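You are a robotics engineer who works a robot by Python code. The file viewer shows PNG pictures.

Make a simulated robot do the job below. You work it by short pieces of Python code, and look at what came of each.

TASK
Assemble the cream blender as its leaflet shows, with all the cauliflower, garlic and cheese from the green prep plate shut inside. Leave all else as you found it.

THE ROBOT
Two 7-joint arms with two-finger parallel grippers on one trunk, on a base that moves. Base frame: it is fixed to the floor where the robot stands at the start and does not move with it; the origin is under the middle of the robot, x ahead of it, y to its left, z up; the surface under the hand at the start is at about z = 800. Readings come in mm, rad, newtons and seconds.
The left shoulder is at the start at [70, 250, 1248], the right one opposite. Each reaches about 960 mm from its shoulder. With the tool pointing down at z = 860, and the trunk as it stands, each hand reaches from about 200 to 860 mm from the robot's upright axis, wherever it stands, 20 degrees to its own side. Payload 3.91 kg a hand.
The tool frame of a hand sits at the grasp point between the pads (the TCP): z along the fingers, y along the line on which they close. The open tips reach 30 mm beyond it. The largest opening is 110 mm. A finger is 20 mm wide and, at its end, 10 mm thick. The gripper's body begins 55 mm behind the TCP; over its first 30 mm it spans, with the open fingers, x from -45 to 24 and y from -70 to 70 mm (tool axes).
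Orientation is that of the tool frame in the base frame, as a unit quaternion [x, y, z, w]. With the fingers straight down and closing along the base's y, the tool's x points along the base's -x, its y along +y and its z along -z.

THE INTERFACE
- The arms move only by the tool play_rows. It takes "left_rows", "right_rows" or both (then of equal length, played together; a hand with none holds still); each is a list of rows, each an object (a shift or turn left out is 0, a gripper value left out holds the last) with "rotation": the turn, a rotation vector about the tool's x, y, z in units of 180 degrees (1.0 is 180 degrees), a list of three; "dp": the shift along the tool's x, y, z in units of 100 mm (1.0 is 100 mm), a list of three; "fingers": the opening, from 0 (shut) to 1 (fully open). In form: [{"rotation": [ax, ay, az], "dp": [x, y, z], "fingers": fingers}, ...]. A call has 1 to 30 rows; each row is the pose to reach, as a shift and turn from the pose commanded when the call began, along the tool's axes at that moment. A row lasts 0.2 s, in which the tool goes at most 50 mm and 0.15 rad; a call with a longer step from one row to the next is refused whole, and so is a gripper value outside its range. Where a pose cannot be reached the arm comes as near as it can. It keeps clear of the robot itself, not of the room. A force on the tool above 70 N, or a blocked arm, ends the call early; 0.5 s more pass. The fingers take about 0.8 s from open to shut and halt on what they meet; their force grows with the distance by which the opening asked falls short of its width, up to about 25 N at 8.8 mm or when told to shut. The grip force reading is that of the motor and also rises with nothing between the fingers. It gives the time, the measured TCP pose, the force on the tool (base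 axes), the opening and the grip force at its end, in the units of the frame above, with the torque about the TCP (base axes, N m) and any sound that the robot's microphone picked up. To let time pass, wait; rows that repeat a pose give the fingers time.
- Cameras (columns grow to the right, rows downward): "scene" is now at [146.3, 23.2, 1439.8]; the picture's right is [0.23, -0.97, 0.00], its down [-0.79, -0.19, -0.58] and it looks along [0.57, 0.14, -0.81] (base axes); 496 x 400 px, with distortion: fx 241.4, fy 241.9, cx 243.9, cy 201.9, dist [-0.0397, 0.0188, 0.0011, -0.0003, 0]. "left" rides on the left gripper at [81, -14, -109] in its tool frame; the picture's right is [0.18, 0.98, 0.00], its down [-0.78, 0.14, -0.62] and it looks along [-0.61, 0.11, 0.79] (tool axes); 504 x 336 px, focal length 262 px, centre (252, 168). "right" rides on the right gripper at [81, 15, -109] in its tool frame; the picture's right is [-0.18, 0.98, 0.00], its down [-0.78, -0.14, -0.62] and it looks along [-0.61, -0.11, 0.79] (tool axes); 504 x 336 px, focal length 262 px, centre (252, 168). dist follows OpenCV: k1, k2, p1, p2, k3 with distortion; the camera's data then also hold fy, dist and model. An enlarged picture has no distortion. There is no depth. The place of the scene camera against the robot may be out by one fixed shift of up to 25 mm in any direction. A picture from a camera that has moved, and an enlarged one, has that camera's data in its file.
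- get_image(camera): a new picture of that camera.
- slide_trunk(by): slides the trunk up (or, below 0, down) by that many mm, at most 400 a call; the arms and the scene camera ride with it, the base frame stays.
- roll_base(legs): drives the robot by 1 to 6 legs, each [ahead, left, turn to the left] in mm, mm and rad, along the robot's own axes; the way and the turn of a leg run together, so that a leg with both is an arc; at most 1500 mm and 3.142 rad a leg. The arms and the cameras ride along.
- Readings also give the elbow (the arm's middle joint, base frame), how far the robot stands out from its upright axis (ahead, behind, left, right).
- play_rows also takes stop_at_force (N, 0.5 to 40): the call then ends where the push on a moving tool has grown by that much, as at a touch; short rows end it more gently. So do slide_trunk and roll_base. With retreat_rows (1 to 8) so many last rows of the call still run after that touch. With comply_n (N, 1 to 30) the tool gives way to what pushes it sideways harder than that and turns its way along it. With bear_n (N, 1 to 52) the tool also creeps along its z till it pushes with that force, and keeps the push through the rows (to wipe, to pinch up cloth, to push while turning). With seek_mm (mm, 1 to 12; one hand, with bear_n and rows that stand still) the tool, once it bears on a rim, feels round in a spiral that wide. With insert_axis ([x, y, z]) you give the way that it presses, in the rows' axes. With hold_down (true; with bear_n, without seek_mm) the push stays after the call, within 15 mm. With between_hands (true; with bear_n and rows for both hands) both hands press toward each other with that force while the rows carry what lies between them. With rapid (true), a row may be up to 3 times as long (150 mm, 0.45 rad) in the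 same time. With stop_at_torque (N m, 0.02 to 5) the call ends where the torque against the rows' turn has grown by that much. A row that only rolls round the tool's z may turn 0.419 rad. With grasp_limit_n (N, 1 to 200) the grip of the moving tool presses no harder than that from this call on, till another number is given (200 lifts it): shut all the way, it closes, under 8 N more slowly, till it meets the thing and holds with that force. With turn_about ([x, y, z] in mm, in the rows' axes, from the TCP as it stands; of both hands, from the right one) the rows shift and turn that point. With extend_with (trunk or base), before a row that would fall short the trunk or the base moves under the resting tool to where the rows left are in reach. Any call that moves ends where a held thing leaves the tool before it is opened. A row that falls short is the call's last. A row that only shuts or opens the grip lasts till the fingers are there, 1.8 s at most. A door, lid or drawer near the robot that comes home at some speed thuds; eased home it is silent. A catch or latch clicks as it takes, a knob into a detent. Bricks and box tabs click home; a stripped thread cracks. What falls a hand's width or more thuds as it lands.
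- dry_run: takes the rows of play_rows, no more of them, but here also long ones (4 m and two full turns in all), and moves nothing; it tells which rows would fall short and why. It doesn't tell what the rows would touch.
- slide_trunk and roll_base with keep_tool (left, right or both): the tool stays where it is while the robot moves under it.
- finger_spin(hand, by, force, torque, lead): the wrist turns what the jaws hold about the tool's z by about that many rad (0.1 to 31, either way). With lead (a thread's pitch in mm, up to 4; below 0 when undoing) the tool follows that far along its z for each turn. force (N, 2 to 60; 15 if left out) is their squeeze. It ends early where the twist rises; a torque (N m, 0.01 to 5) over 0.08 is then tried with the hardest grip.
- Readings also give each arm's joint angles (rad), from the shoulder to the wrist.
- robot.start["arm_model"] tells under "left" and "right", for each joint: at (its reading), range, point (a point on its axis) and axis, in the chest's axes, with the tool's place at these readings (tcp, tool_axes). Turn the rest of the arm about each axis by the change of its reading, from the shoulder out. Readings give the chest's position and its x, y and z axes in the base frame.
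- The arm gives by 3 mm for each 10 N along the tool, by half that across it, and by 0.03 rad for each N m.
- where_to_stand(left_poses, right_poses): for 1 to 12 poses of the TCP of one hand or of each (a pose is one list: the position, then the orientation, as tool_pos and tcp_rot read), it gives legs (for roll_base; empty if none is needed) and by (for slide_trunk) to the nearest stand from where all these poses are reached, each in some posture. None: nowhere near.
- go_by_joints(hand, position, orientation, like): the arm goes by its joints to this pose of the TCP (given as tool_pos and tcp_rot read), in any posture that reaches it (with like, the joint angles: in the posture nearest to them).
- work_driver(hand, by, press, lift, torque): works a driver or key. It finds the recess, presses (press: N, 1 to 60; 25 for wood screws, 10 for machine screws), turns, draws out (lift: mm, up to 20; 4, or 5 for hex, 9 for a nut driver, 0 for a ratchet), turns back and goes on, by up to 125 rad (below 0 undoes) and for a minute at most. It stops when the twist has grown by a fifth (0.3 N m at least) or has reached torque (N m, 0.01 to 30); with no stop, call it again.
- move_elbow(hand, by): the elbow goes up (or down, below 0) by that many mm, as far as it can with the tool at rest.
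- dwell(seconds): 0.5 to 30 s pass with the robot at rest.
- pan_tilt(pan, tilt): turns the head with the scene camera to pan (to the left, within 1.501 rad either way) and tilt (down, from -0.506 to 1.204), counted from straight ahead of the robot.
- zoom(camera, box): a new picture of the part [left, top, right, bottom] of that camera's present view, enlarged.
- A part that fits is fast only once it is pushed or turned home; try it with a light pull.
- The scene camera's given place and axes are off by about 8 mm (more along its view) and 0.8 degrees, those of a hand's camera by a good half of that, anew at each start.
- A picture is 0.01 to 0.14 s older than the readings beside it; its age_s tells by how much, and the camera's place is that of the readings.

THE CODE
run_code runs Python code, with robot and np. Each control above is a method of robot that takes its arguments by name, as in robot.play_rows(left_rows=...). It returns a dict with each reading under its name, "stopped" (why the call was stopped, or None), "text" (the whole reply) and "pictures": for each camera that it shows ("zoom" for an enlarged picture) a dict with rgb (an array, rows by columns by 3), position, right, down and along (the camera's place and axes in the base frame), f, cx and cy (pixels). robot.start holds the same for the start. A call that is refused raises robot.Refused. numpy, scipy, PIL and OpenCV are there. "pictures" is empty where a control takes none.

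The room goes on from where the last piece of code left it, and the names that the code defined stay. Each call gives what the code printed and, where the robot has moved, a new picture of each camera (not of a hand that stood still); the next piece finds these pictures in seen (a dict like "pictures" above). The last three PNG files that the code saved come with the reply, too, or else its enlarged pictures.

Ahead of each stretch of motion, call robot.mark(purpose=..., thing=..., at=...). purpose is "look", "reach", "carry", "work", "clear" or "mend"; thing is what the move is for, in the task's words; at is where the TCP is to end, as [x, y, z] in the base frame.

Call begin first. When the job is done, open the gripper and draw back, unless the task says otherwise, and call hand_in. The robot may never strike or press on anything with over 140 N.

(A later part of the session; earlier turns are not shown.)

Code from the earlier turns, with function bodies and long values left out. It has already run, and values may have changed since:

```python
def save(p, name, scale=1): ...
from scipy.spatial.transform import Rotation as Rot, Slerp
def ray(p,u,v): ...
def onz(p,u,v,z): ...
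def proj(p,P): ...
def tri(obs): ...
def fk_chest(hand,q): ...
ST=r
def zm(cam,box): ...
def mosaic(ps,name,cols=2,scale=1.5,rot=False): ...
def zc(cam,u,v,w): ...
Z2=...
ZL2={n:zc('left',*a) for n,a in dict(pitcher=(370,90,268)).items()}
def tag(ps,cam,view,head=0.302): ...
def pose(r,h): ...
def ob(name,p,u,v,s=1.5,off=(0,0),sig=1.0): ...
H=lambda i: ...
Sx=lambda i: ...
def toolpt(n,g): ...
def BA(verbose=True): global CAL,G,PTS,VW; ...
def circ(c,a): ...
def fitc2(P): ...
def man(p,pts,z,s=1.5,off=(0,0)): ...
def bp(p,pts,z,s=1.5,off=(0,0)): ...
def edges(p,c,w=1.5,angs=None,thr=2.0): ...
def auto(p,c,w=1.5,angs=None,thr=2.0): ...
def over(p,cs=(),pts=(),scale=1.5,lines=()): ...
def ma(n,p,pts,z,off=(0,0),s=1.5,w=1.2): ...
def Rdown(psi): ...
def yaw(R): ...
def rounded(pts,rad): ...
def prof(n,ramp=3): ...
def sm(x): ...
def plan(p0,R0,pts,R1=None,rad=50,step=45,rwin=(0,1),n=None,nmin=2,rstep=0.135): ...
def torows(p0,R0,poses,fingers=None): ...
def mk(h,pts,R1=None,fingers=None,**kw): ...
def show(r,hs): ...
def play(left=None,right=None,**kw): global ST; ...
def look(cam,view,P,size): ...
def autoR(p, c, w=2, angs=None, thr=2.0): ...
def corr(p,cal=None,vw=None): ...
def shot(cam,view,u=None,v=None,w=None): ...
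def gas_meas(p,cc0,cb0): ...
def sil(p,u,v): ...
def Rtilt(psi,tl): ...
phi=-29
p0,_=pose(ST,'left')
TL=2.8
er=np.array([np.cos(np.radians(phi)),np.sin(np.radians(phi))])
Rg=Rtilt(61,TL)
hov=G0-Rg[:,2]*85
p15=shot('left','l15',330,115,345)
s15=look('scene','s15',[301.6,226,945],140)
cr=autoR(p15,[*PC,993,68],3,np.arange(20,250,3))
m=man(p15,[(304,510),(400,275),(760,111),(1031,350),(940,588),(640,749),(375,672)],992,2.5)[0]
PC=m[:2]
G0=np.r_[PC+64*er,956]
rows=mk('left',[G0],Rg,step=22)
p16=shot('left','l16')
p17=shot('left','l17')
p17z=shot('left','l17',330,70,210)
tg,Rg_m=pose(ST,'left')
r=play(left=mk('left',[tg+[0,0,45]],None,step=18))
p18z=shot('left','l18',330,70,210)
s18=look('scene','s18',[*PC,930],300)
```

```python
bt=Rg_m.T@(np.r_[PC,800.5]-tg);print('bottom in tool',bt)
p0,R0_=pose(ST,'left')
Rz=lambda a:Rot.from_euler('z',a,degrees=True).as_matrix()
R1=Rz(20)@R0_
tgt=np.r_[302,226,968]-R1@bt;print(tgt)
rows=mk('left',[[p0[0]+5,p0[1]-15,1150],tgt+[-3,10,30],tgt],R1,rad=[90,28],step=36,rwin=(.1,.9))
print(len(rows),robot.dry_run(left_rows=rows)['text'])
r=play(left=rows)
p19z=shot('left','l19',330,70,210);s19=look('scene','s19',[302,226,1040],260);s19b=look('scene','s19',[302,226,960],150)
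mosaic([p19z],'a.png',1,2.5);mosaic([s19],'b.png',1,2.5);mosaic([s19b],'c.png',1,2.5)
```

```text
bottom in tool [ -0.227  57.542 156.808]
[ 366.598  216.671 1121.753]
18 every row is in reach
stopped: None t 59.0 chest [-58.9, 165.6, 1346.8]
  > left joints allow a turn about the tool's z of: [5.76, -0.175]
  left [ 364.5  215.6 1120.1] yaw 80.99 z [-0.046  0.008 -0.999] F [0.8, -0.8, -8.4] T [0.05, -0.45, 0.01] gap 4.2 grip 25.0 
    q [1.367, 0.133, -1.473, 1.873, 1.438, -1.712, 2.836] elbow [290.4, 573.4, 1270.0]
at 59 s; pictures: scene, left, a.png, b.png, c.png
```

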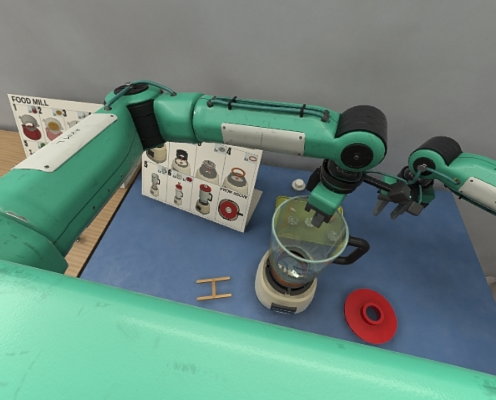

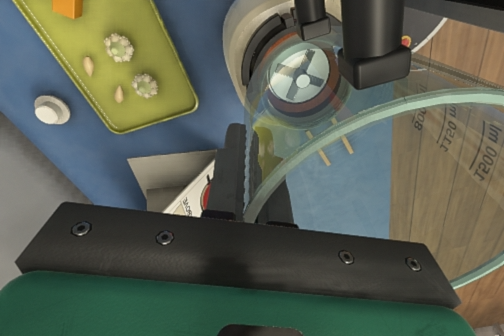

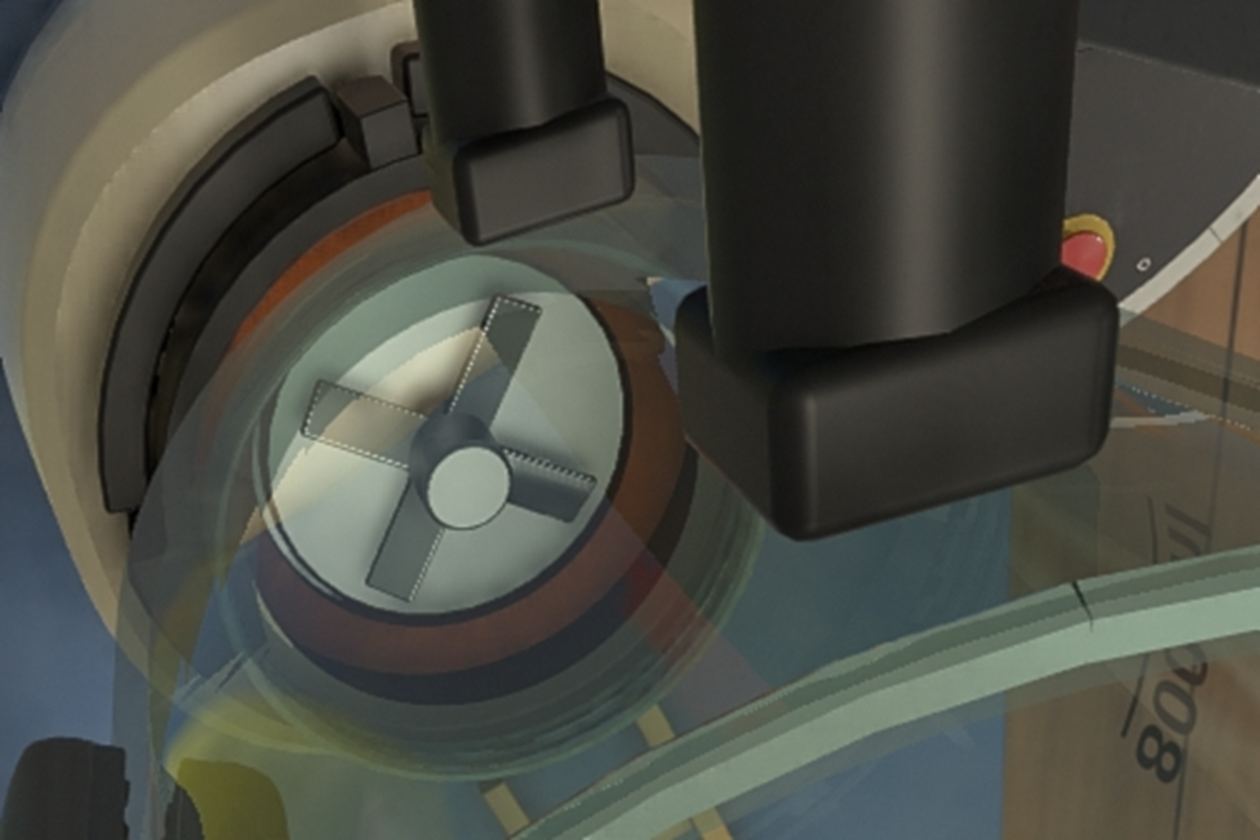

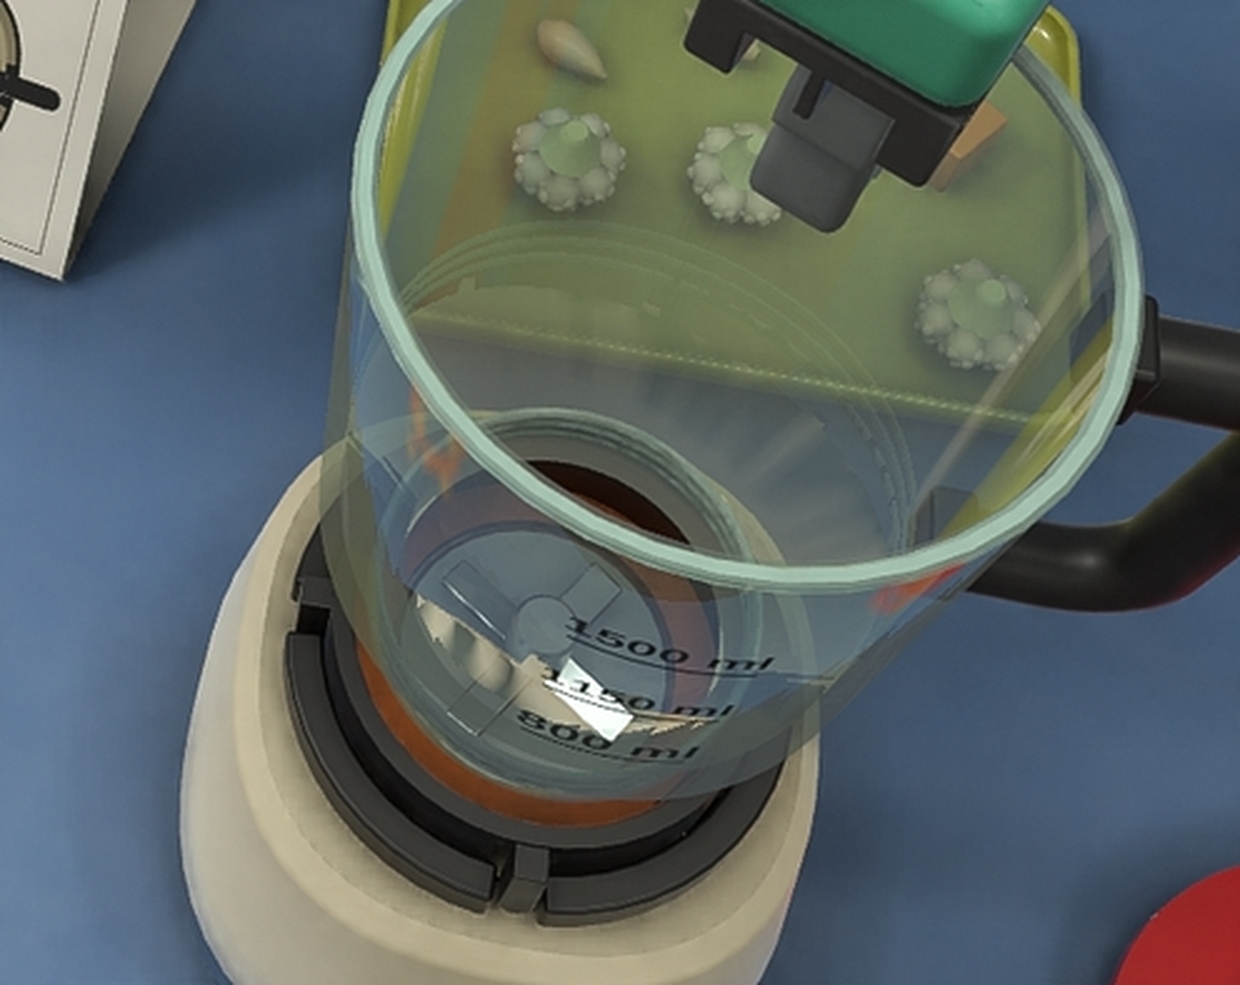

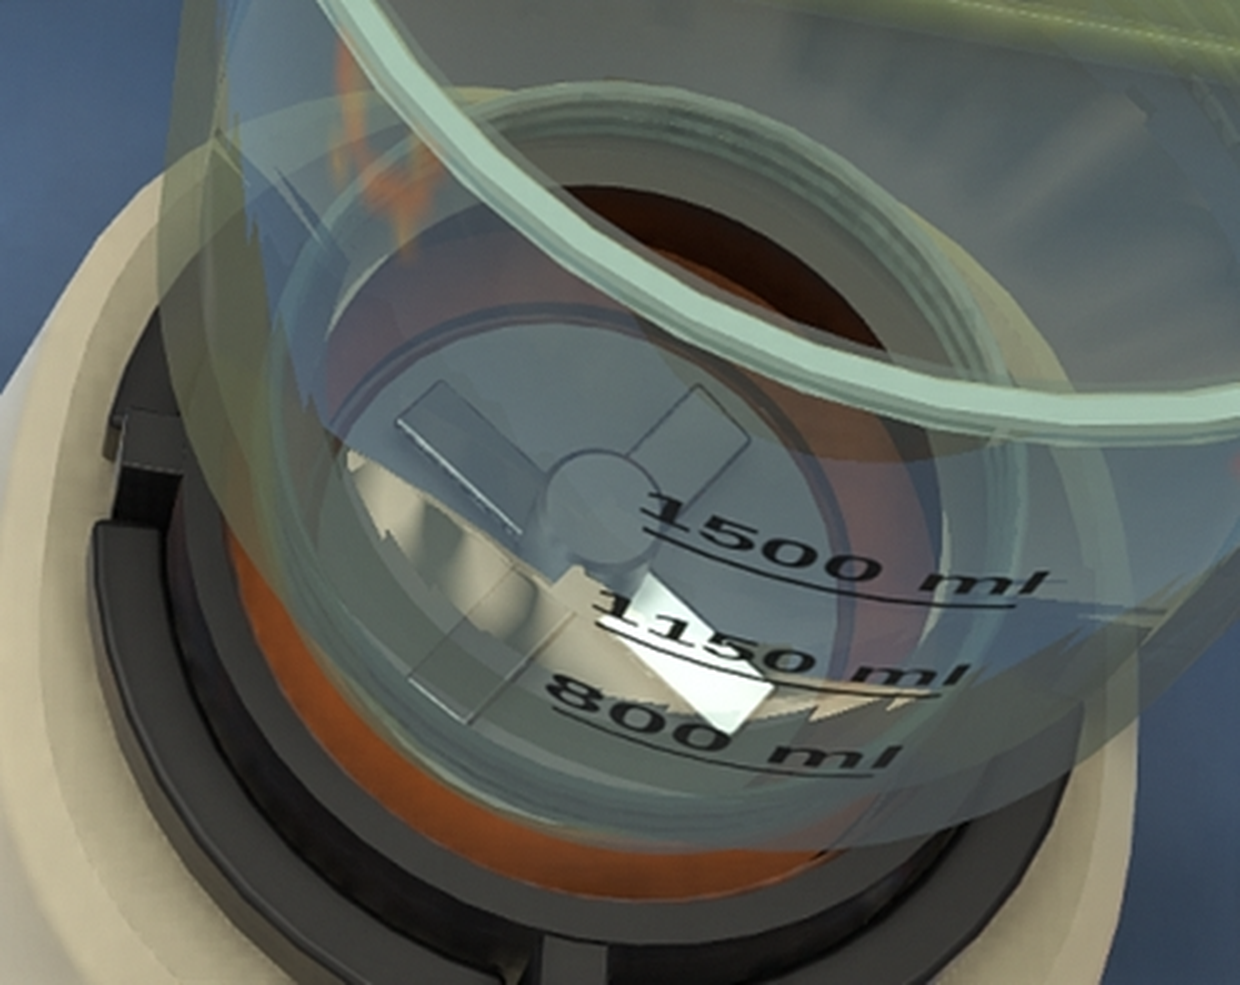

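```python
r17=[(215,520),(235,630),(320,735),(460,776),(600,740),(720,630),(768,520),(250,400),(400,258),(560,230)]
r19=[(216,540),(240,640),(330,742),(470,780),(600,748),(720,640),(765,540),(560,238),(400,265)]
rs=[(620,79),(480,108),(345,205),(270,380),(1030,490),(970,290),(800,130),(1010,620)]
r15=[(365,235),(400,318),(490,357),(580,315),(632,205)]
print(PC)
for h in (5,10,15,20):
    print(h,'table:',man(p17z,r17,800+h,2.5)[0],man(p15,r15,800+h,2.5)[0],man(Z2['pitcher'],[(730,880),(800,720),(905,660),(760,985),(1075,665)],800+h,3)[0],man(ZL2['pitcher'],[(706,140),(470,409),(335,352),(620,335),(670,25)],800+h,3)[0])
dz=ST['left_tool_pos'][2]-tg[2]
for h in (10,15,20):
    print(h,'now:',man(p19z,r19,800+h+dz,2.5),man(s19b,rs,800+h+dz,2.5))
print('collar L',auto(p19z,[302,226,956.5,52.5],3,np.arange(-70,0,2)),'post L',man(p19z,[(426,492),(470,445),(511,482),(467,529)],958,2.5)[0], 'inner L',man(p19z,[(430,190),(300,260),(235,335),(450,703),(600,635),(698,460)],956.5,2.5))
print('collar S',auto(s19b,[302,226,954.5,52.5],2,np.arange(115,245,3)),'post S',man(s19b,[(546,497),(600,449),(660,505),(605,562)],956,2.5)[0])
for zz in (1156,1159,1162): print('rim S',man(s19,[(351,180),(400,40),(400,360),(560,535),(800,595),(1050,525),(1146,300),(1070,85)],zz,2.5))
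t,R=pose(ST,'left');print('pred bottom',t+R@bt,'pred top',t+R@(Rg_m.T@(np.r_[PC,992]-tg)))
```

```text
[181.329 640.818]
5 table: [180.799 645.337 805.     47.256] [180.32  642.574 805.     46.683] [182.999 645.214 805.     46.565] [183.474 642.385 805.     46.551]
10 table: [181.447 643.071 810.     46.335] [180.816 640.87  810.     46.004] [182.132 642.349 810.     46.245] [183.198 640.836 810.     45.919]
15 table: [182.095 640.805 815.     45.413] [181.313 639.167 815.     45.324] [181.265 639.485 815.     45.926] [182.922 639.286 815.     45.287]
20 table: [182.743 638.539 820.     44.491] [181.809 637.463 820.     44.644] [180.399 636.62  820.     45.606] [182.646 637.736 820.     44.655]
10 now: (array([298.77 , 229.442, 975.6  ,  46.035]), 0.4503646718608465) (array([304.068, 225.095, 975.6  ,  45.716]), 0.24928400539742768)
15 now: (array([300.172, 227.478, 980.6  ,  45.12 ]), 0.4393624401536158) (array([301.883, 225.087, 980.6  ,  45.307]), 0.24746032654573114)
20 now: (array([301.573, 225.515, 985.6  ,  44.204]), 0.4283476711212728) (array([299.697, 225.078, 985.6  ,  44.898]), 0.24564102967129386)
collar L (array([301.852, 226.187, 956.5  ,  51.872]), 0.08, 35) post L [300.43  227.304 958.      7.436] inner L (array([304.412, 225.628, 956.5  ,  44.494]), 0.09216302513254249)
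collar S (array([301.866, 225.863, 954.5  ,  52.678]), 0.04, 43) post S [301.529 226.582 956.      7.133]
rim S (array([ 302.853,  223.693, 1156.   ,   69.442]), 0.4491319898495476)
rim S (array([ 300.926,  223.697, 1159.   ,   68.892]), 0.4453094368194357)
rim S (array([ 299.   ,  223.701, 1162.   ,   68.342]), 0.44148120891205167)
pred bottom [300.522 226.062 966.16 ] pred top [ 300.592  225.364 1157.659]
at 59 s; pictures: none, as the robot has not moved
```

```python
t,R=pose(ST,'left');b0=t+R@bt
R1=Rot.from_rotvec(np.radians([-0.45,0.2,0])).as_matrix()@R
tg1=b0+[-0.4,0.7,0]-R1@bt
rows=mk('left',[tg1+[0,0,-6],tg1+[0,0,-33]],R1,rad=3,step=5,rwin=(0,.25))
r=play(left=rows,stop_at_force=5)
t,R=pose(ST,'left');print('bottom',t+R@bt)
p20z=shot('left','l20',330,70,210);s20=look('scene','s20',[302,226,1040],280)
mosaic([p20z],'a.png',1,2.5);mosaic([s20],'b.png',1,2.5)
```

```text
stopped: stopped in row 8 (left hand): the force on the tool changed by as much as was asked; the commanded pose now lies on the row's line, as far along as the tool got t 61.2 chest [-58.7, 165.7, 1346.7]
  > left joints allow a turn about the tool's z of: [5.76, -0.175]
  > stopped in row 8 (left hand): the force on the tool changed by as much as was asked; the commanded pose now lies on the row's line, as far along as the tool got
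  left [ 365.9  218.5 1096.9] yaw 81.25 z [-0.052 -0.    -0.999] F [0.4, -0.1, -8.9] T [0.05, -0.6, -0.01] gap 4.2 grip 25.1 
    q [1.332, 0.145, -1.496, 1.862, 1.403, -1.684, 2.813] elbow [285.7, 578.3, 1256.5]
bottom [300.915 227.452 943.287]
at 61 s; pictures: scene, left, a.png, b.png
```

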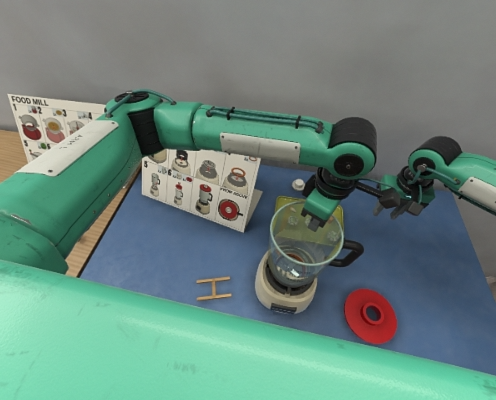

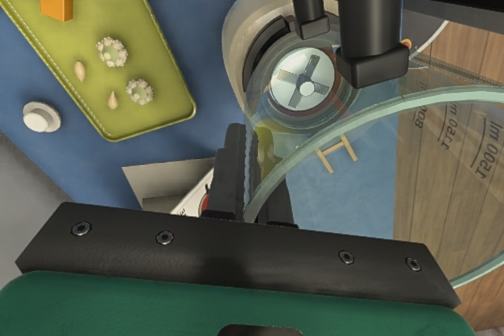

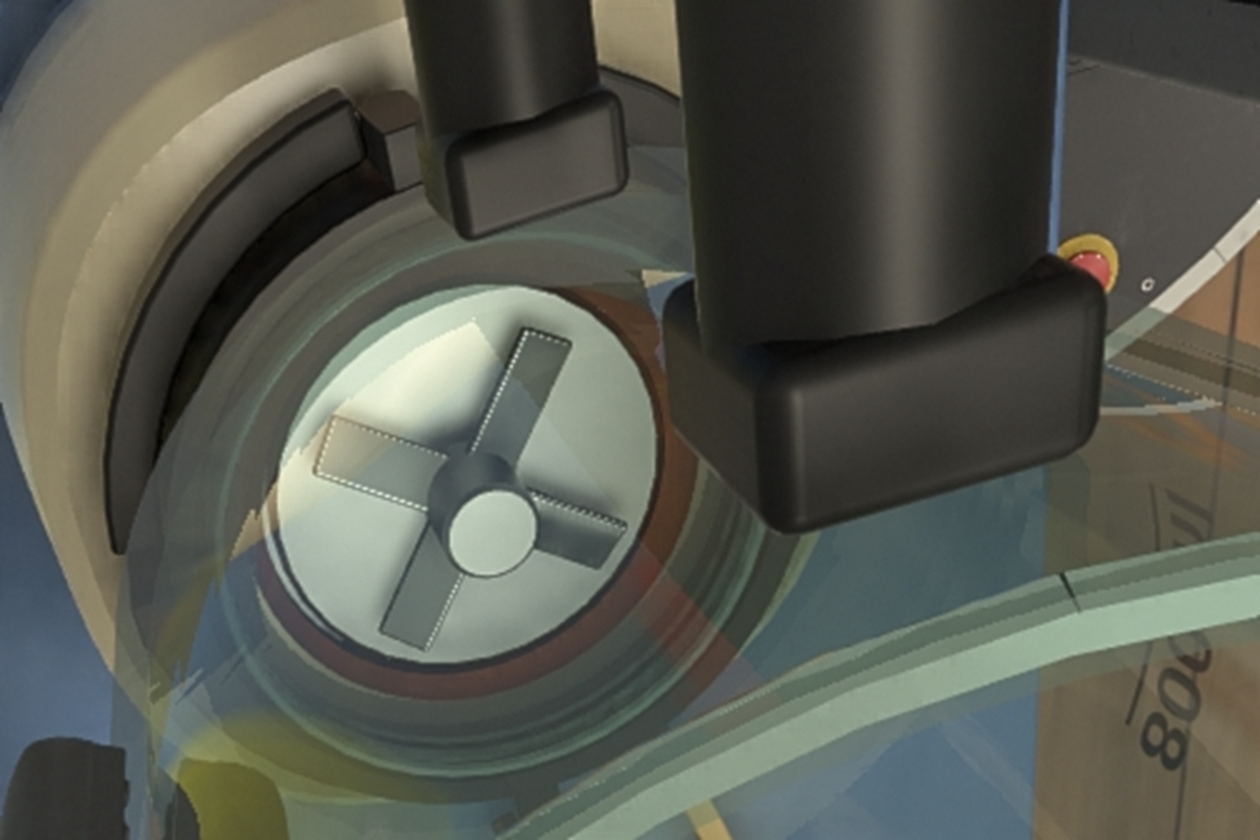

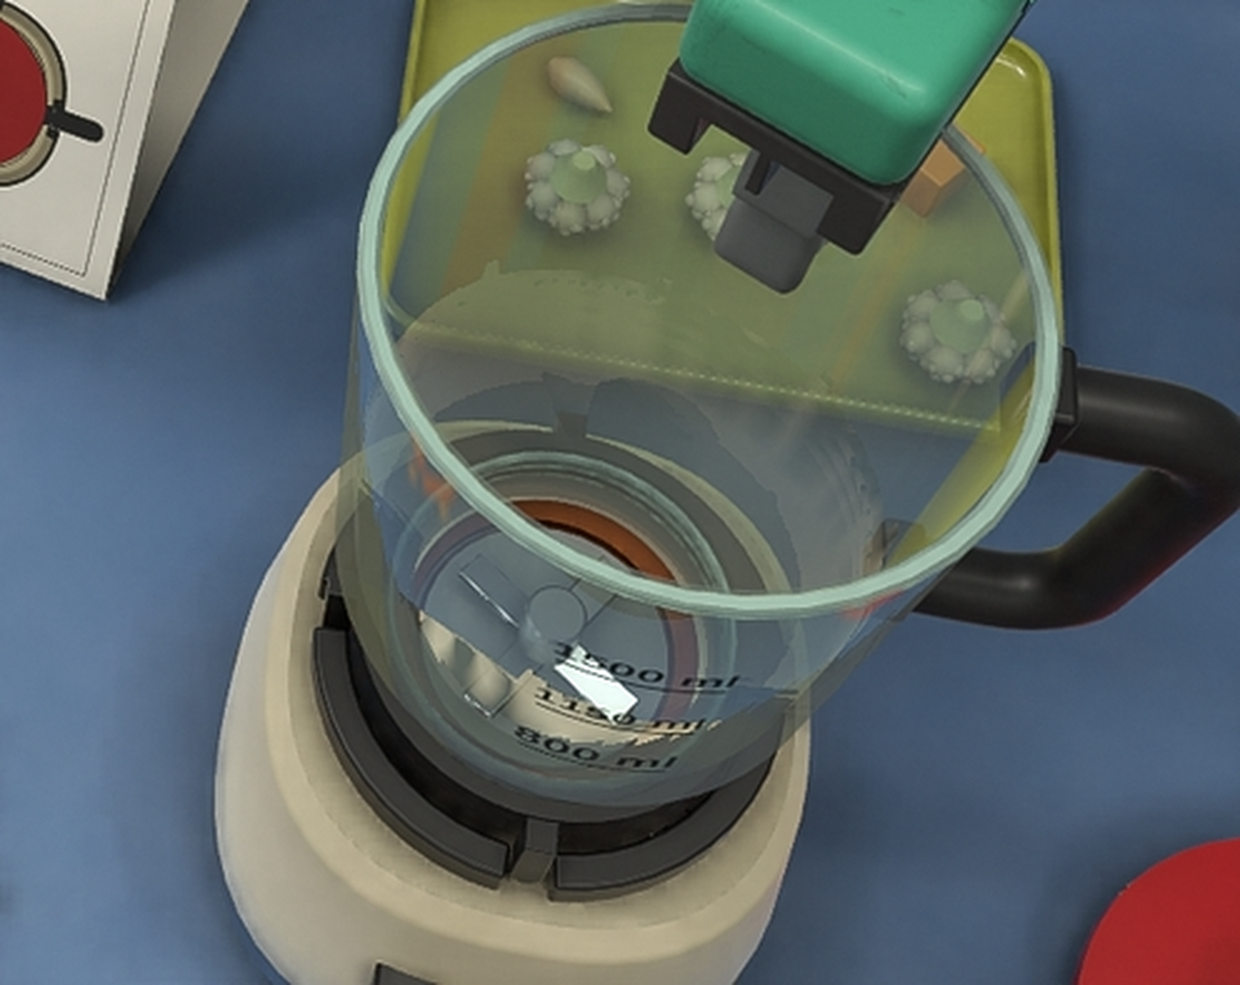

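```python
print('post L',man(p20z,[(447,540),(493,490),(537,527),(488,577)],958,2.5)[0])
print('rim S',man(s20,[(357,270),(420,95),(620,3),(400,420),(560,575),(770,614),(980,545),(1063,360),(985,160)],1135,2.5),auto(s20,[302,226,954.5,52.5],2,np.arange(150,225,3)))
def wr(h='left',ax=None):
    t,R=pose(ST,h);F=np.array(ST[h+'_wrist_force']);T=np.array(ST[h+'_torque']);ax=AX if ax is None else ax
    rr=(t-np.r_[ax,t[2]])/1000;e=rr/np.linalg.norm(rr);et=np.array([-e[1],e[0],0])
    print('  yaw %.1f z %.1f r %.1f Fr %.1f Ft %.1f Fz %.1f Taxis %.2f'%(yaw(R),t[2],np.linalg.norm(rr)*1000,F@e,F@et,F[2],(T+np.cross(rr,F))[2]))
def turn(deg,dstep=7.5,dz=0,h='left',**kw):
    t,R=pose(ST,h);n=int(np.ceil(abs(deg)/dstep));c=R.T@(np.r_[AX,t[2]]-t);a=R.T@np.array([0,0,-1.])
    rows=[{'rotation':[float(x) for x in a*deg*(i+1)/n/180],'dp':[float(x) for x in a*dz*(i+1)/n/100]} for i in range(n)]
    r=play(**{h:rows},turn_about=[float(x) for x in c],**kw);wr(h);return r
t,R=pose(ST,'left');ey=R[:2,1]/np.linalg.norm(R[:2,1]);AX=0.5*(t[:2]+64.3*ey)+0.5*(t+R@bt)[:2];print(AX)
robot.mark(purpose='work',thing='blender pitcher',at=[float(x) for x in t])
r=play(left=[{},{}],bear_n=7);wr()
r=turn(30,dstep=5,bear_n=7,stop_at_torque=0.6)
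s21=look('scene','s21',[302,226,1040],320);mosaic([s21],'b.png',1,2)
```

```text
post L [301.794 228.216 958.      7.323]
rim S (array([ 303.935,  226.842, 1135.   ,   68.57 ]), 0.1493057514397833) (array([303.857, 226.188, 954.5  ,  53.109]), 0.06, 25)
[301.634 227.879]
stopped: None t 61.9 chest [-59.3, 165.6, 1348.2]
  > left_mean force: [0.84, -0.59, -2.18]
  > right_mean force: [-0.51, -0.1, -0.08]
  > left joints allow a turn about the tool's z of: [5.76, -0.175]
  left [ 366.2  217.6 1097.3] yaw 81.09 z [-0.049  0.002 -0.999] F [1.4, 0.4, 3.5] T [0.15, -0.59, 0.02] gap 4.2 grip 25.2 
    q [1.332, 0.143, -1.497, 1.861, 1.398, -1.686, 2.815] elbow [285.3, 577.1, 1255.1]
  yaw 81.1 z 1097.3 r 65.4 Fr 1.3 Ft 0.6 Fz 3.5 Taxis 0.06
stopped: None t 63.5 chest [-58.9, 165.6, 1347.9]
  > left joints allow a turn about the tool's z of: [5.236, -0.698]
  left [ 352.6  186.6 1096.7] yaw 51.19 z [-0.043  0.026 -0.999] F [1.1, 0.2, -1.0] T [0.04, -0.7, 0.02] gap 4.2 grip 25.1 
    q [1.351, 0.065, -1.531, 1.854, 1.401, -1.684, 2.368] elbow [299.4, 548.8, 1264.0]
  yaw 51.2 z 1096.7 r 65.6 Fr 0.7 Ft 0.8 Fz -1.0 Taxis 0.08
at 64 s; pictures: scene, left, b.png
```

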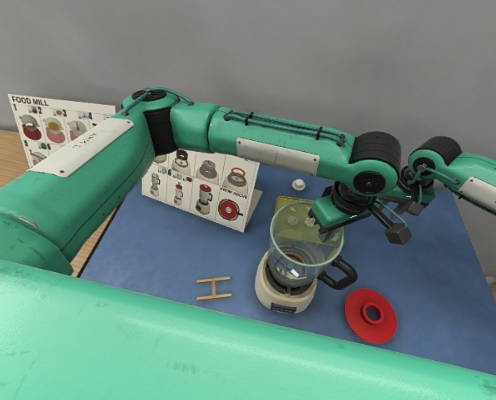

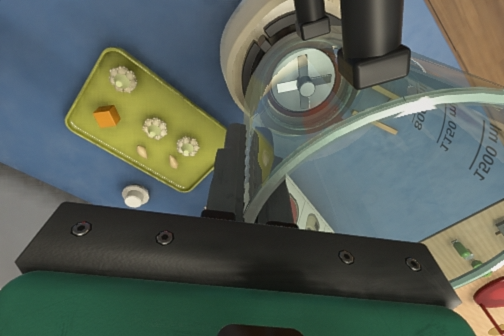

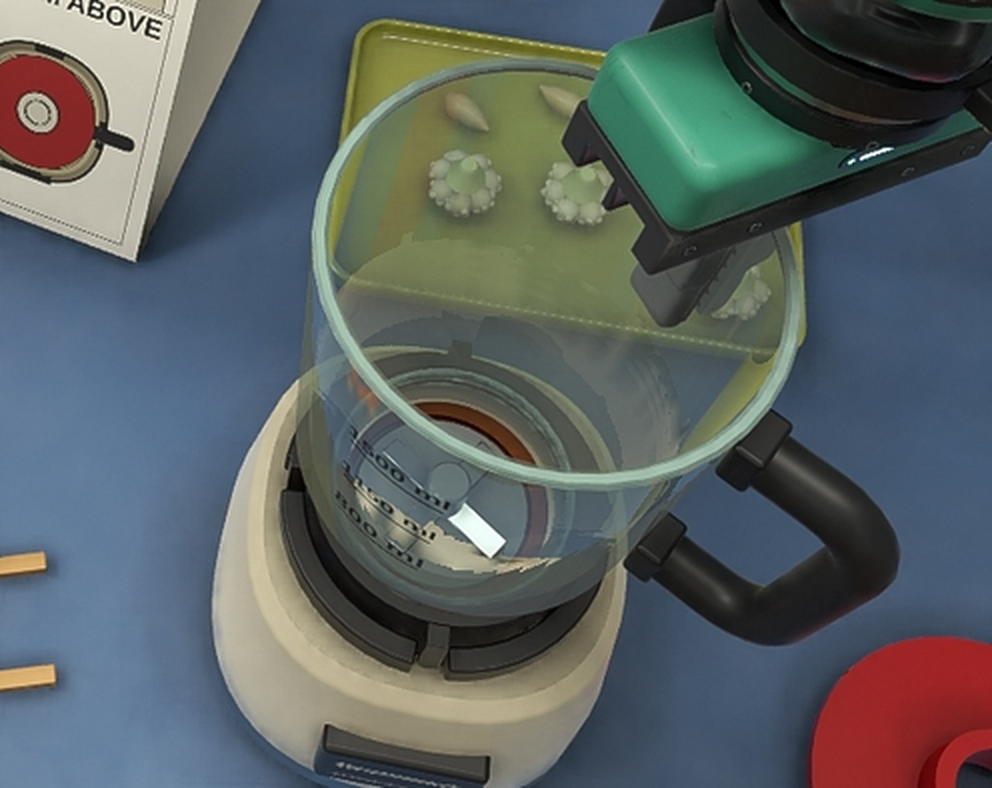

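```python
r=turn(170,dstep=6,bear_n=7,stop_at_torque=0.6)
s22=look('scene','s22',[302,226,1040],320);p22=shot('left','l22',330,70,210);mosaic([s22],'b.png',1,2);mosaic([p22],'a.png',1,2)
```

```text
stopped: None t 69.8 chest [-59.1, 165.2, 1346.8]
  > left joints allow a turn about the tool's z of: [2.618, -3.491]
  left [ 245.1  259.2 1094.1] yaw -118.76 z [ 0.049 -0.027 -0.998] F [4.5, -2.2, -1.3] T [-0.2, -0.44, 0.03] gap 4.2 grip 25.6 
    q [1.494, 0.29, -1.712, 2.313, 1.349, -1.48, -0.34] elbow [269.1, 631.3, 1313.6]
  yaw -118.8 z 1094.1 r 64.6 Fr -5.0 Ft -0.3 Fz -1.3 Taxis 0.01
at 70 s; pictures: scene, left, b.png, a.png
```

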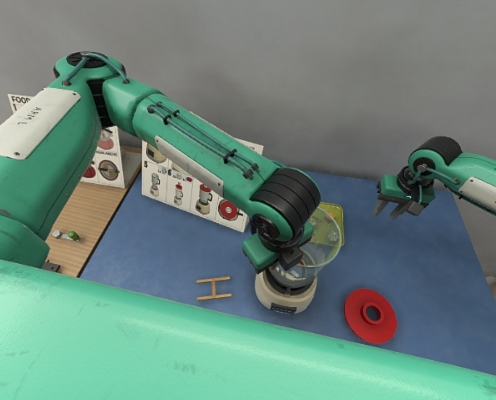

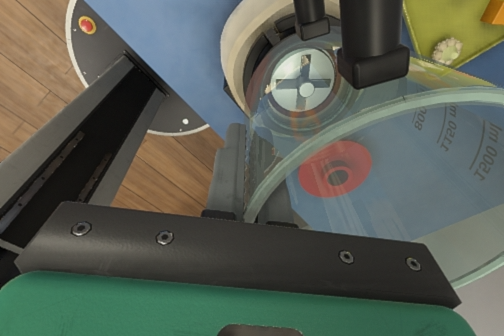

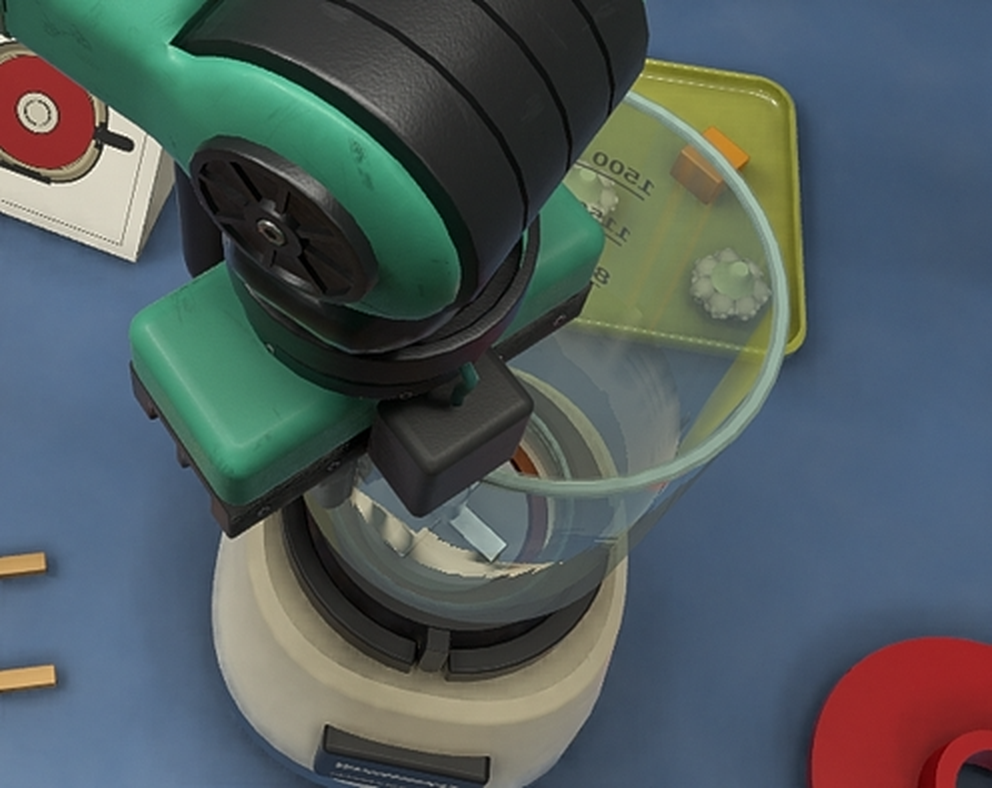

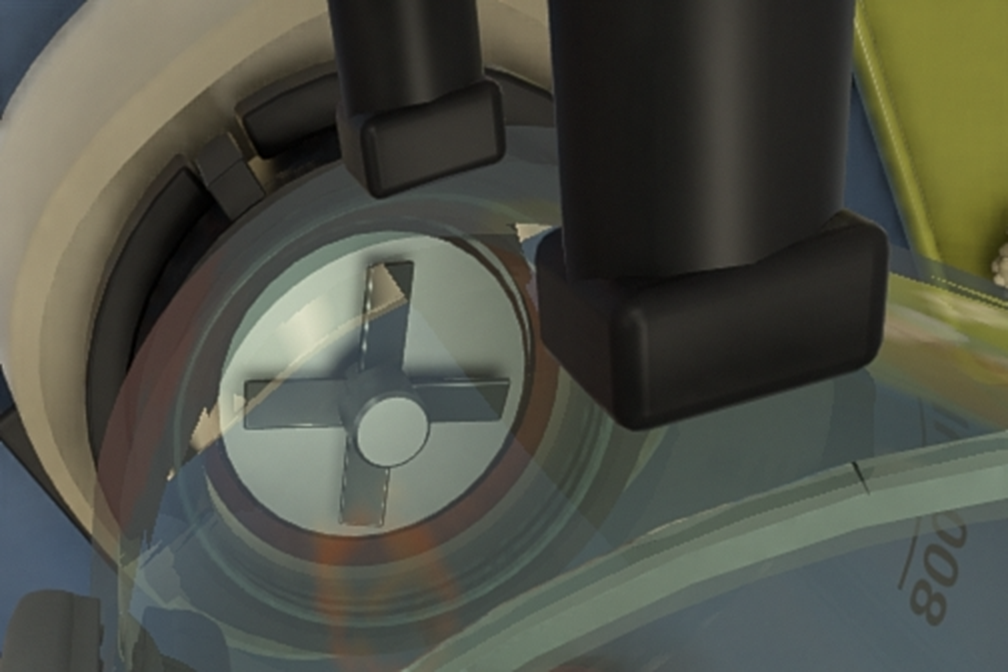

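```python
print('rim21',man(s21,[(311,250),(360,120),(530,57),(350,360),(460,455),(600,487),(740,440),(804,300)],1134.5,2),auto(s21,[302,226,954.5,52.5],2,np.arange(150,225,3)))
print('rim22',man(s22,[(650,98),(740,175),(790,310),(740,435),(590,497),(490,480)],1132,2),auto(s22,[302,226,954.5,52.5],2,np.arange(160,225,3)))
print('post L',man(p22,[(355,435),(394,396),(429,427),(390,466)],958,2)[0])
def turn(deg,dstep=7.5,shift=(0,0,0),h='left',**kw):
    global AX
    t,R=pose(ST,h);n=int(np.ceil(abs(deg)/dstep));c=R.T@(np.r_[AX,t[2]]-t);a=R.T@np.array([0,0,-1.]);s=R.T@np.array(shift,float)
    rows=[{'rotation':[float(x) for x in a*deg*(i+1)/n/180],'dp':[float(x) for x in s*min(1,(i+1)/min(n,4))/100]} for i in range(n)]
    r=play(**{h:rows},turn_about=[float(x) for x in c],**kw);AX=AX+np.array(shift[:2]);wr(h);return r
t,R=pose(ST,'left');ey=R[:2,1]/np.linalg.norm(R[:2,1]);AX=t[:2]+64.0*ey;print(AX)
r=turn(140,dstep=5,shift=(*(1.5*ey),0),bear_n=7,stop_at_torque=0.6)
s23=look('scene','s23',[302,226,1040],320);p23=shot('left','l23',330,70,210);mosaic([s23],'b.png',1,2);mosaic([p23],'a.png',1,2)
```

```text
rim21 (array([ 303.373,  226.323, 1134.5  ,   68.4  ]), 0.22584073622944345) (array([302.937, 226.441, 954.5  ,  52.697]), 0.09, 24)
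rim22 (array([ 301.393,  228.924, 1132.   ,   68.857]), 0.10225931285410184) (array([302.936, 226.366, 954.5  ,  53.756]), 0.07, 22)
post L [301.063 227.245 958.      7.409]
[301.205 228.407]
stopped: None t 75.6 chest [-59.2, 165.0, 1346.8]
  > left hand out of reach, approached as far as the arm can: row 27 (row 27: joint 7 at its end (1 is at the shoulder); short by 3.0 mm and 0.035 rad)
  > left joints allow a turn about the tool's z of: [0.0, -5.934]
  left [ 361.9  247.7 1092.2] yaw 108.63 z [-0.056 -0.009 -0.998] F [1.7, -1.4, -0.5] T [0.25, -0.53, 0.12] gap 3.7 grip 25.1 
    q [1.541, 0.22, -1.71, 1.911, 1.546, -1.443, -2.997] elbow [283.0, 609.7, 1331.7]
  yaw 108.6 z 1092.2 r 62.7 Fr 1.2 Ft -1.9 Fz -0.5 Taxis 0.00
at 76 s; pictures: scene, left, b.png, a.png
```

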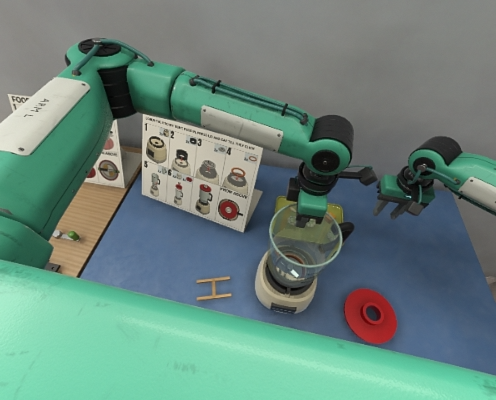

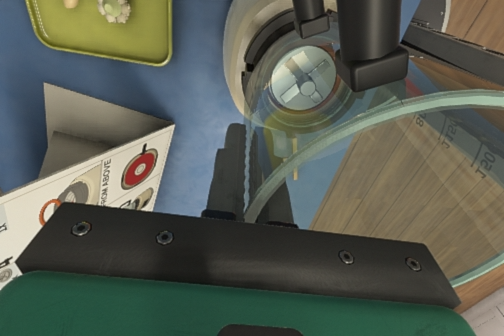

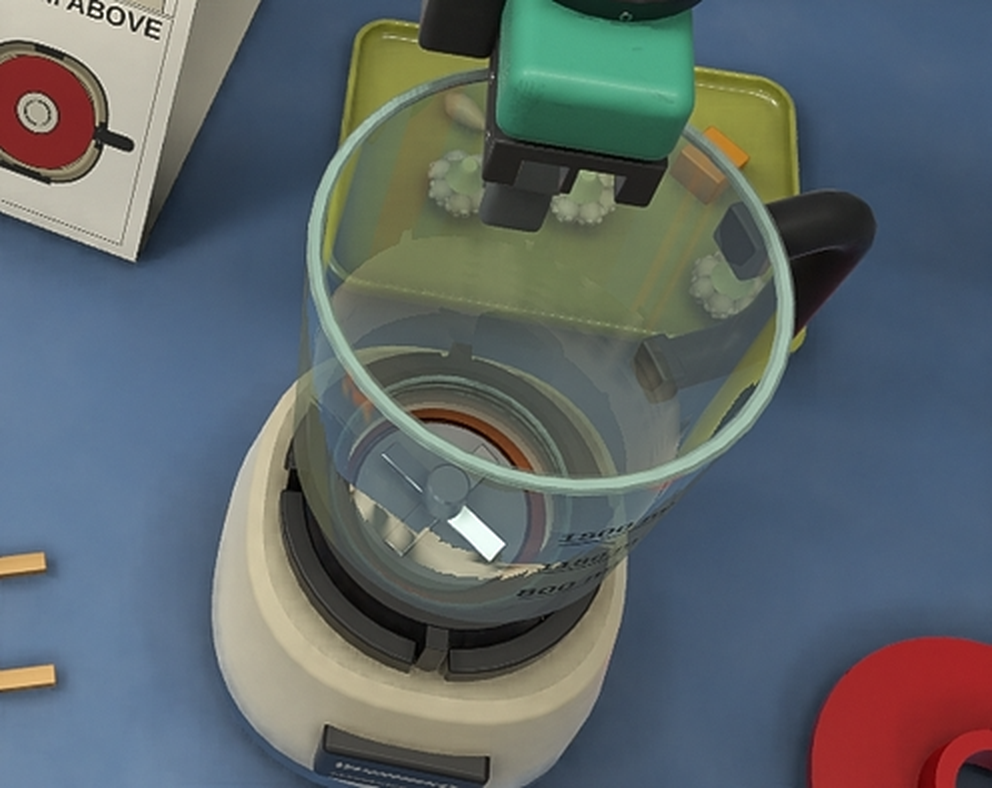

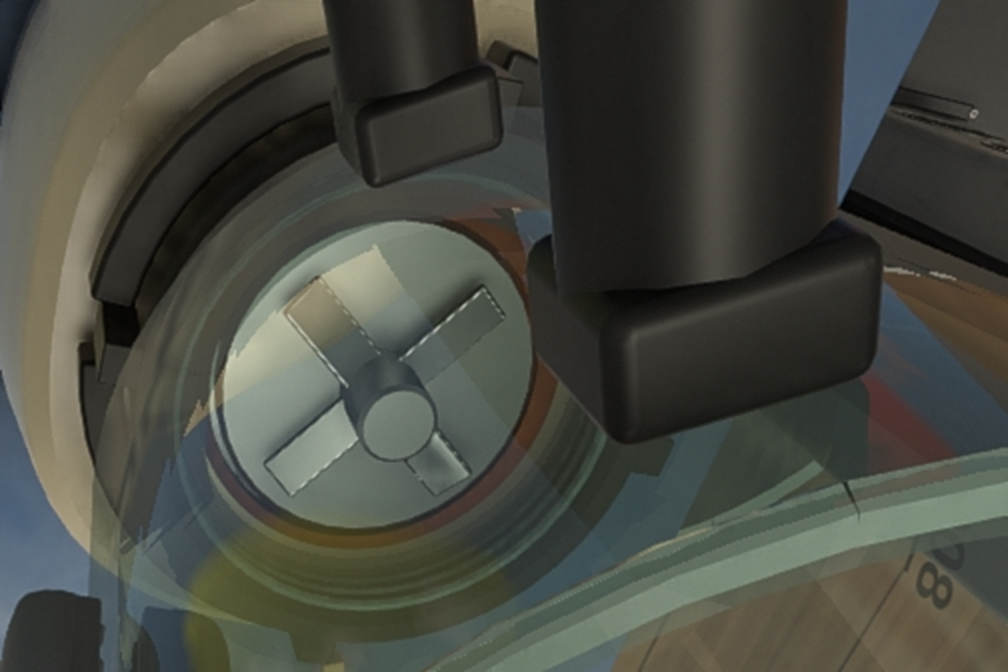

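```python
AX=np.array([302.0,227.2])
r=play(left=[{'fingers':0.24}]);wr()
s24=look('scene','s24',[302,226,1040],320)
r=turn(-150,dstep=8.4)
p25=shot('left','l25');s25=look('scene','s25',[302,226,1040],320)
t,R=pose(ST,'left');ey=R[:2,1]/np.linalg.norm(R[:2,1]);print('axis by hand',t[:2]+64*ey)
mosaic([s24,s25],'b.png',2,1.5);mosaic([p16,p25],'a.png',2,1.5)
for p,c in ((p16,[*PC,992,68]),(p25,[*AX,1129.5,68])):
    tt,RR=p['tool'];a0=yaw(RR)
    cr=auto(p,c,2.5,np.arange(a0+140,a0+255,2));print(cr,RR.T@(cr[0][:3]-tt))
```

```text
stopped: None t 77.1 chest [-59.3, 165.6, 1346.9]
  > left_mean force: [-0.33, -0.37, -3.22]
  > right_mean force: [0.14, 0.11, -0.19]
  > left joints allow a turn about the tool's z of: [0.0, -5.934]
  left [ 362.   248.1 1092.3] yaw 109.04 z [-0.054 -0.003 -0.999] F [-0.4, 0.8, 0.3] T [0.0, 0.02, 0.01] gap 26.7 grip 0.1 
    q [1.541, 0.216, -1.712, 1.911, 1.545, -1.447, -2.991] elbow [282.6, 605.9, 1335.1]
  yaw 109.0 z 1092.3 r 63.5 Fr -0.1 Ft 0.9 Fz 0.3 Taxis 0.07
stopped: None t 81.1 chest [-59.3, 166.1, 1348.5]
  > left joints allow a turn about the tool's z of: [2.967, -3.142]
  left [ 239.5  240.8 1090.3] yaw -101.56 z [ 0.045 -0.03  -0.999] F [0.1, -0.6, -0.2] T [0.01, 0.02, 0.03] gap 26.7 grip 0.0 
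    q [1.393, 0.243, -1.648, 2.293, 1.307, -1.574, -0.021] elbow [274.0, 615.2, 1277.4]
  yaw -101.6 z 1090.3 r 64.0 Fr -0.2 Ft 0.6 Fz -0.2 Taxis 0.07
axis by hand [302.214 228.036]
(array([180.704, 637.075, 992.   ,  65.015]), 0.13, 31) [  4.789  64.789 -33.066]
(array([ 302.374,  226.61 , 1129.5  ,   68.882]), 0.13, 32) [ -2.101  66.335 -35.867]
at 81 s; pictures: scene, left, b.png, a.png
```

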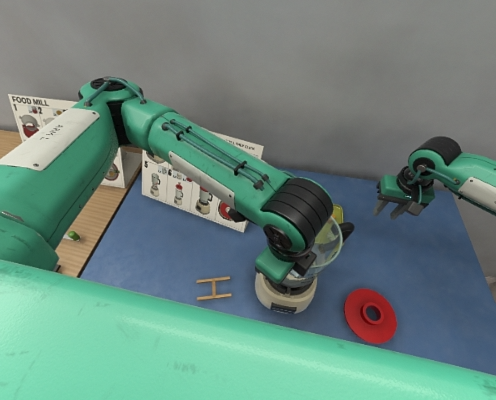

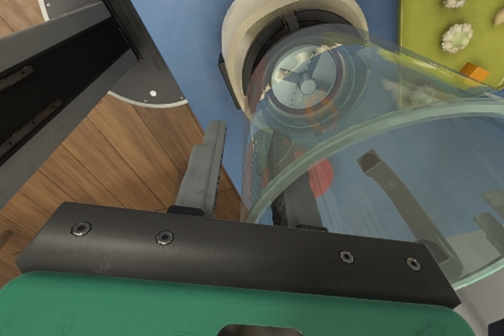

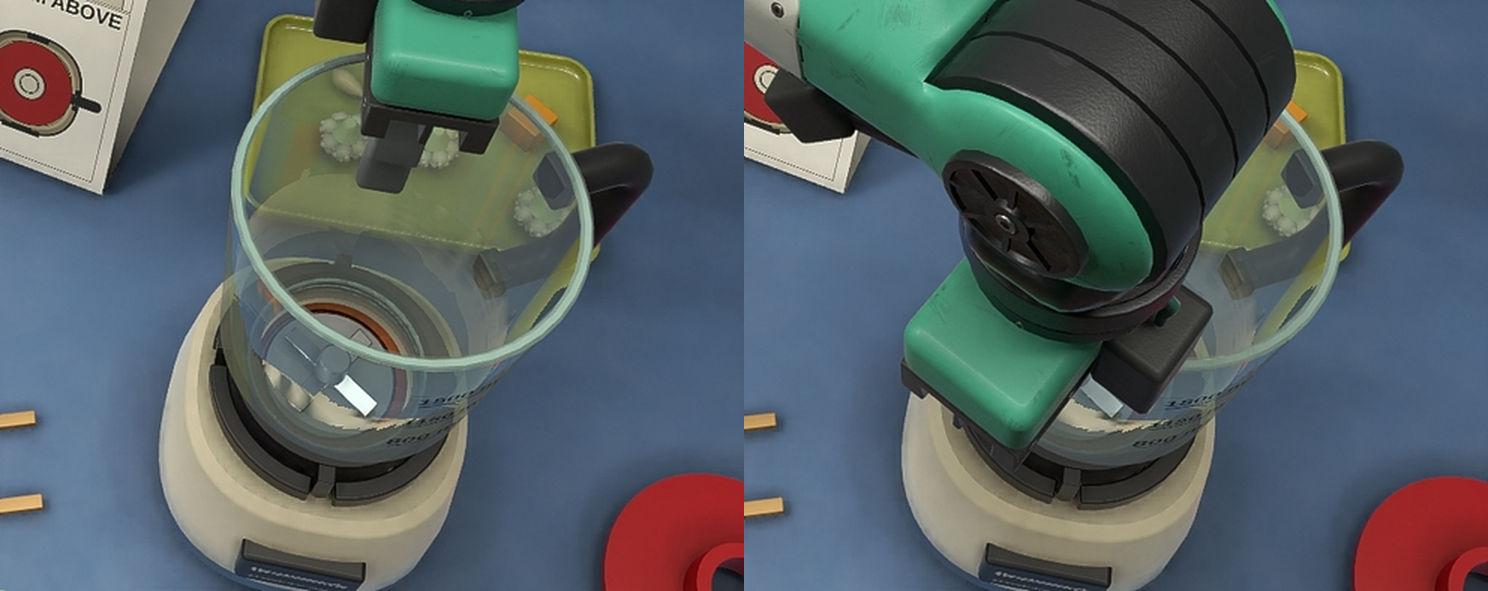

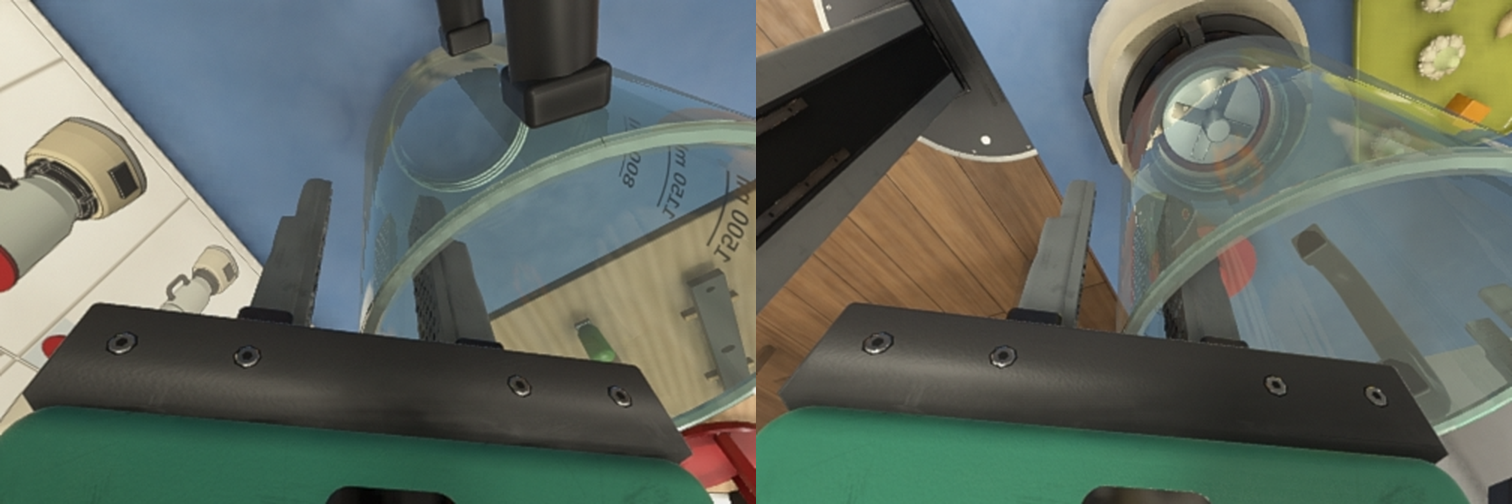

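```python
r=play(left=[{'dp':[-.012,0,0],'fingers':0.0}]);wr()
p26=shot('left','l26')
AX=np.array([302.2,227.0])
r=turn(75,dstep=2.5,bear_n=3,stop_at_torque=0.5)
p27=shot('left','l27');s27=look('scene','s27',[302,226,1040],320)
mosaic([s25,s27],'b.png',2,1.5);mosaic([p26,p27],'a.png',2,1.5)
```

```text
stopped: None t 81.8 chest [-59.2, 166.6, 1348.5]
  > left joints allow a turn about the tool's z of: [2.967, -3.142]
  left [ 239.   239.7 1089.8] yaw -101.48 z [ 0.041 -0.031 -0.999] F [1.0, 0.5, -0.1] T [0.0, 0.12, 0.09] gap 5.1 grip 25.1 
    q [1.391, 0.237, -1.649, 2.29, 1.311, -1.574, -0.019] elbow [275.8, 612.0, 1275.6]
  yaw -101.5 z 1089.8 r 64.2 Fr -0.9 Ft -0.7 Fz -0.1 Taxis 0.05
stopped: stopped in row 17 (left hand): the torque grew by the amount asked; the commanded pose is now the measured one t 85.8 chest [-59.5, 166.5, 1348.5]
  > left joints allow a turn about the tool's z of: [2.094, -4.014]
  > stopped in row 17 (left hand): the torque grew by the amount asked; the commanded pose is now the measured one
  left [ 258.3  274.4 1091.8] yaw -140.04 z [ 0.006 -0.07  -0.998] F [-2.1, -1.9, 2.9] T [0.1, -0.03, 0.53] gap 6.6 grip 25.2 
    q [1.445, 0.368, -1.67, 2.278, 1.375, -1.468, -0.827] elbow [250.0, 657.7, 1296.7]
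  yaw -140.0 z 1091.8 r 64.6 Fr 0.0 Ft 2.8 Fz 2.9 Taxis 0.71
at 86 s; pictures: scene, left, b.png, a.png
```

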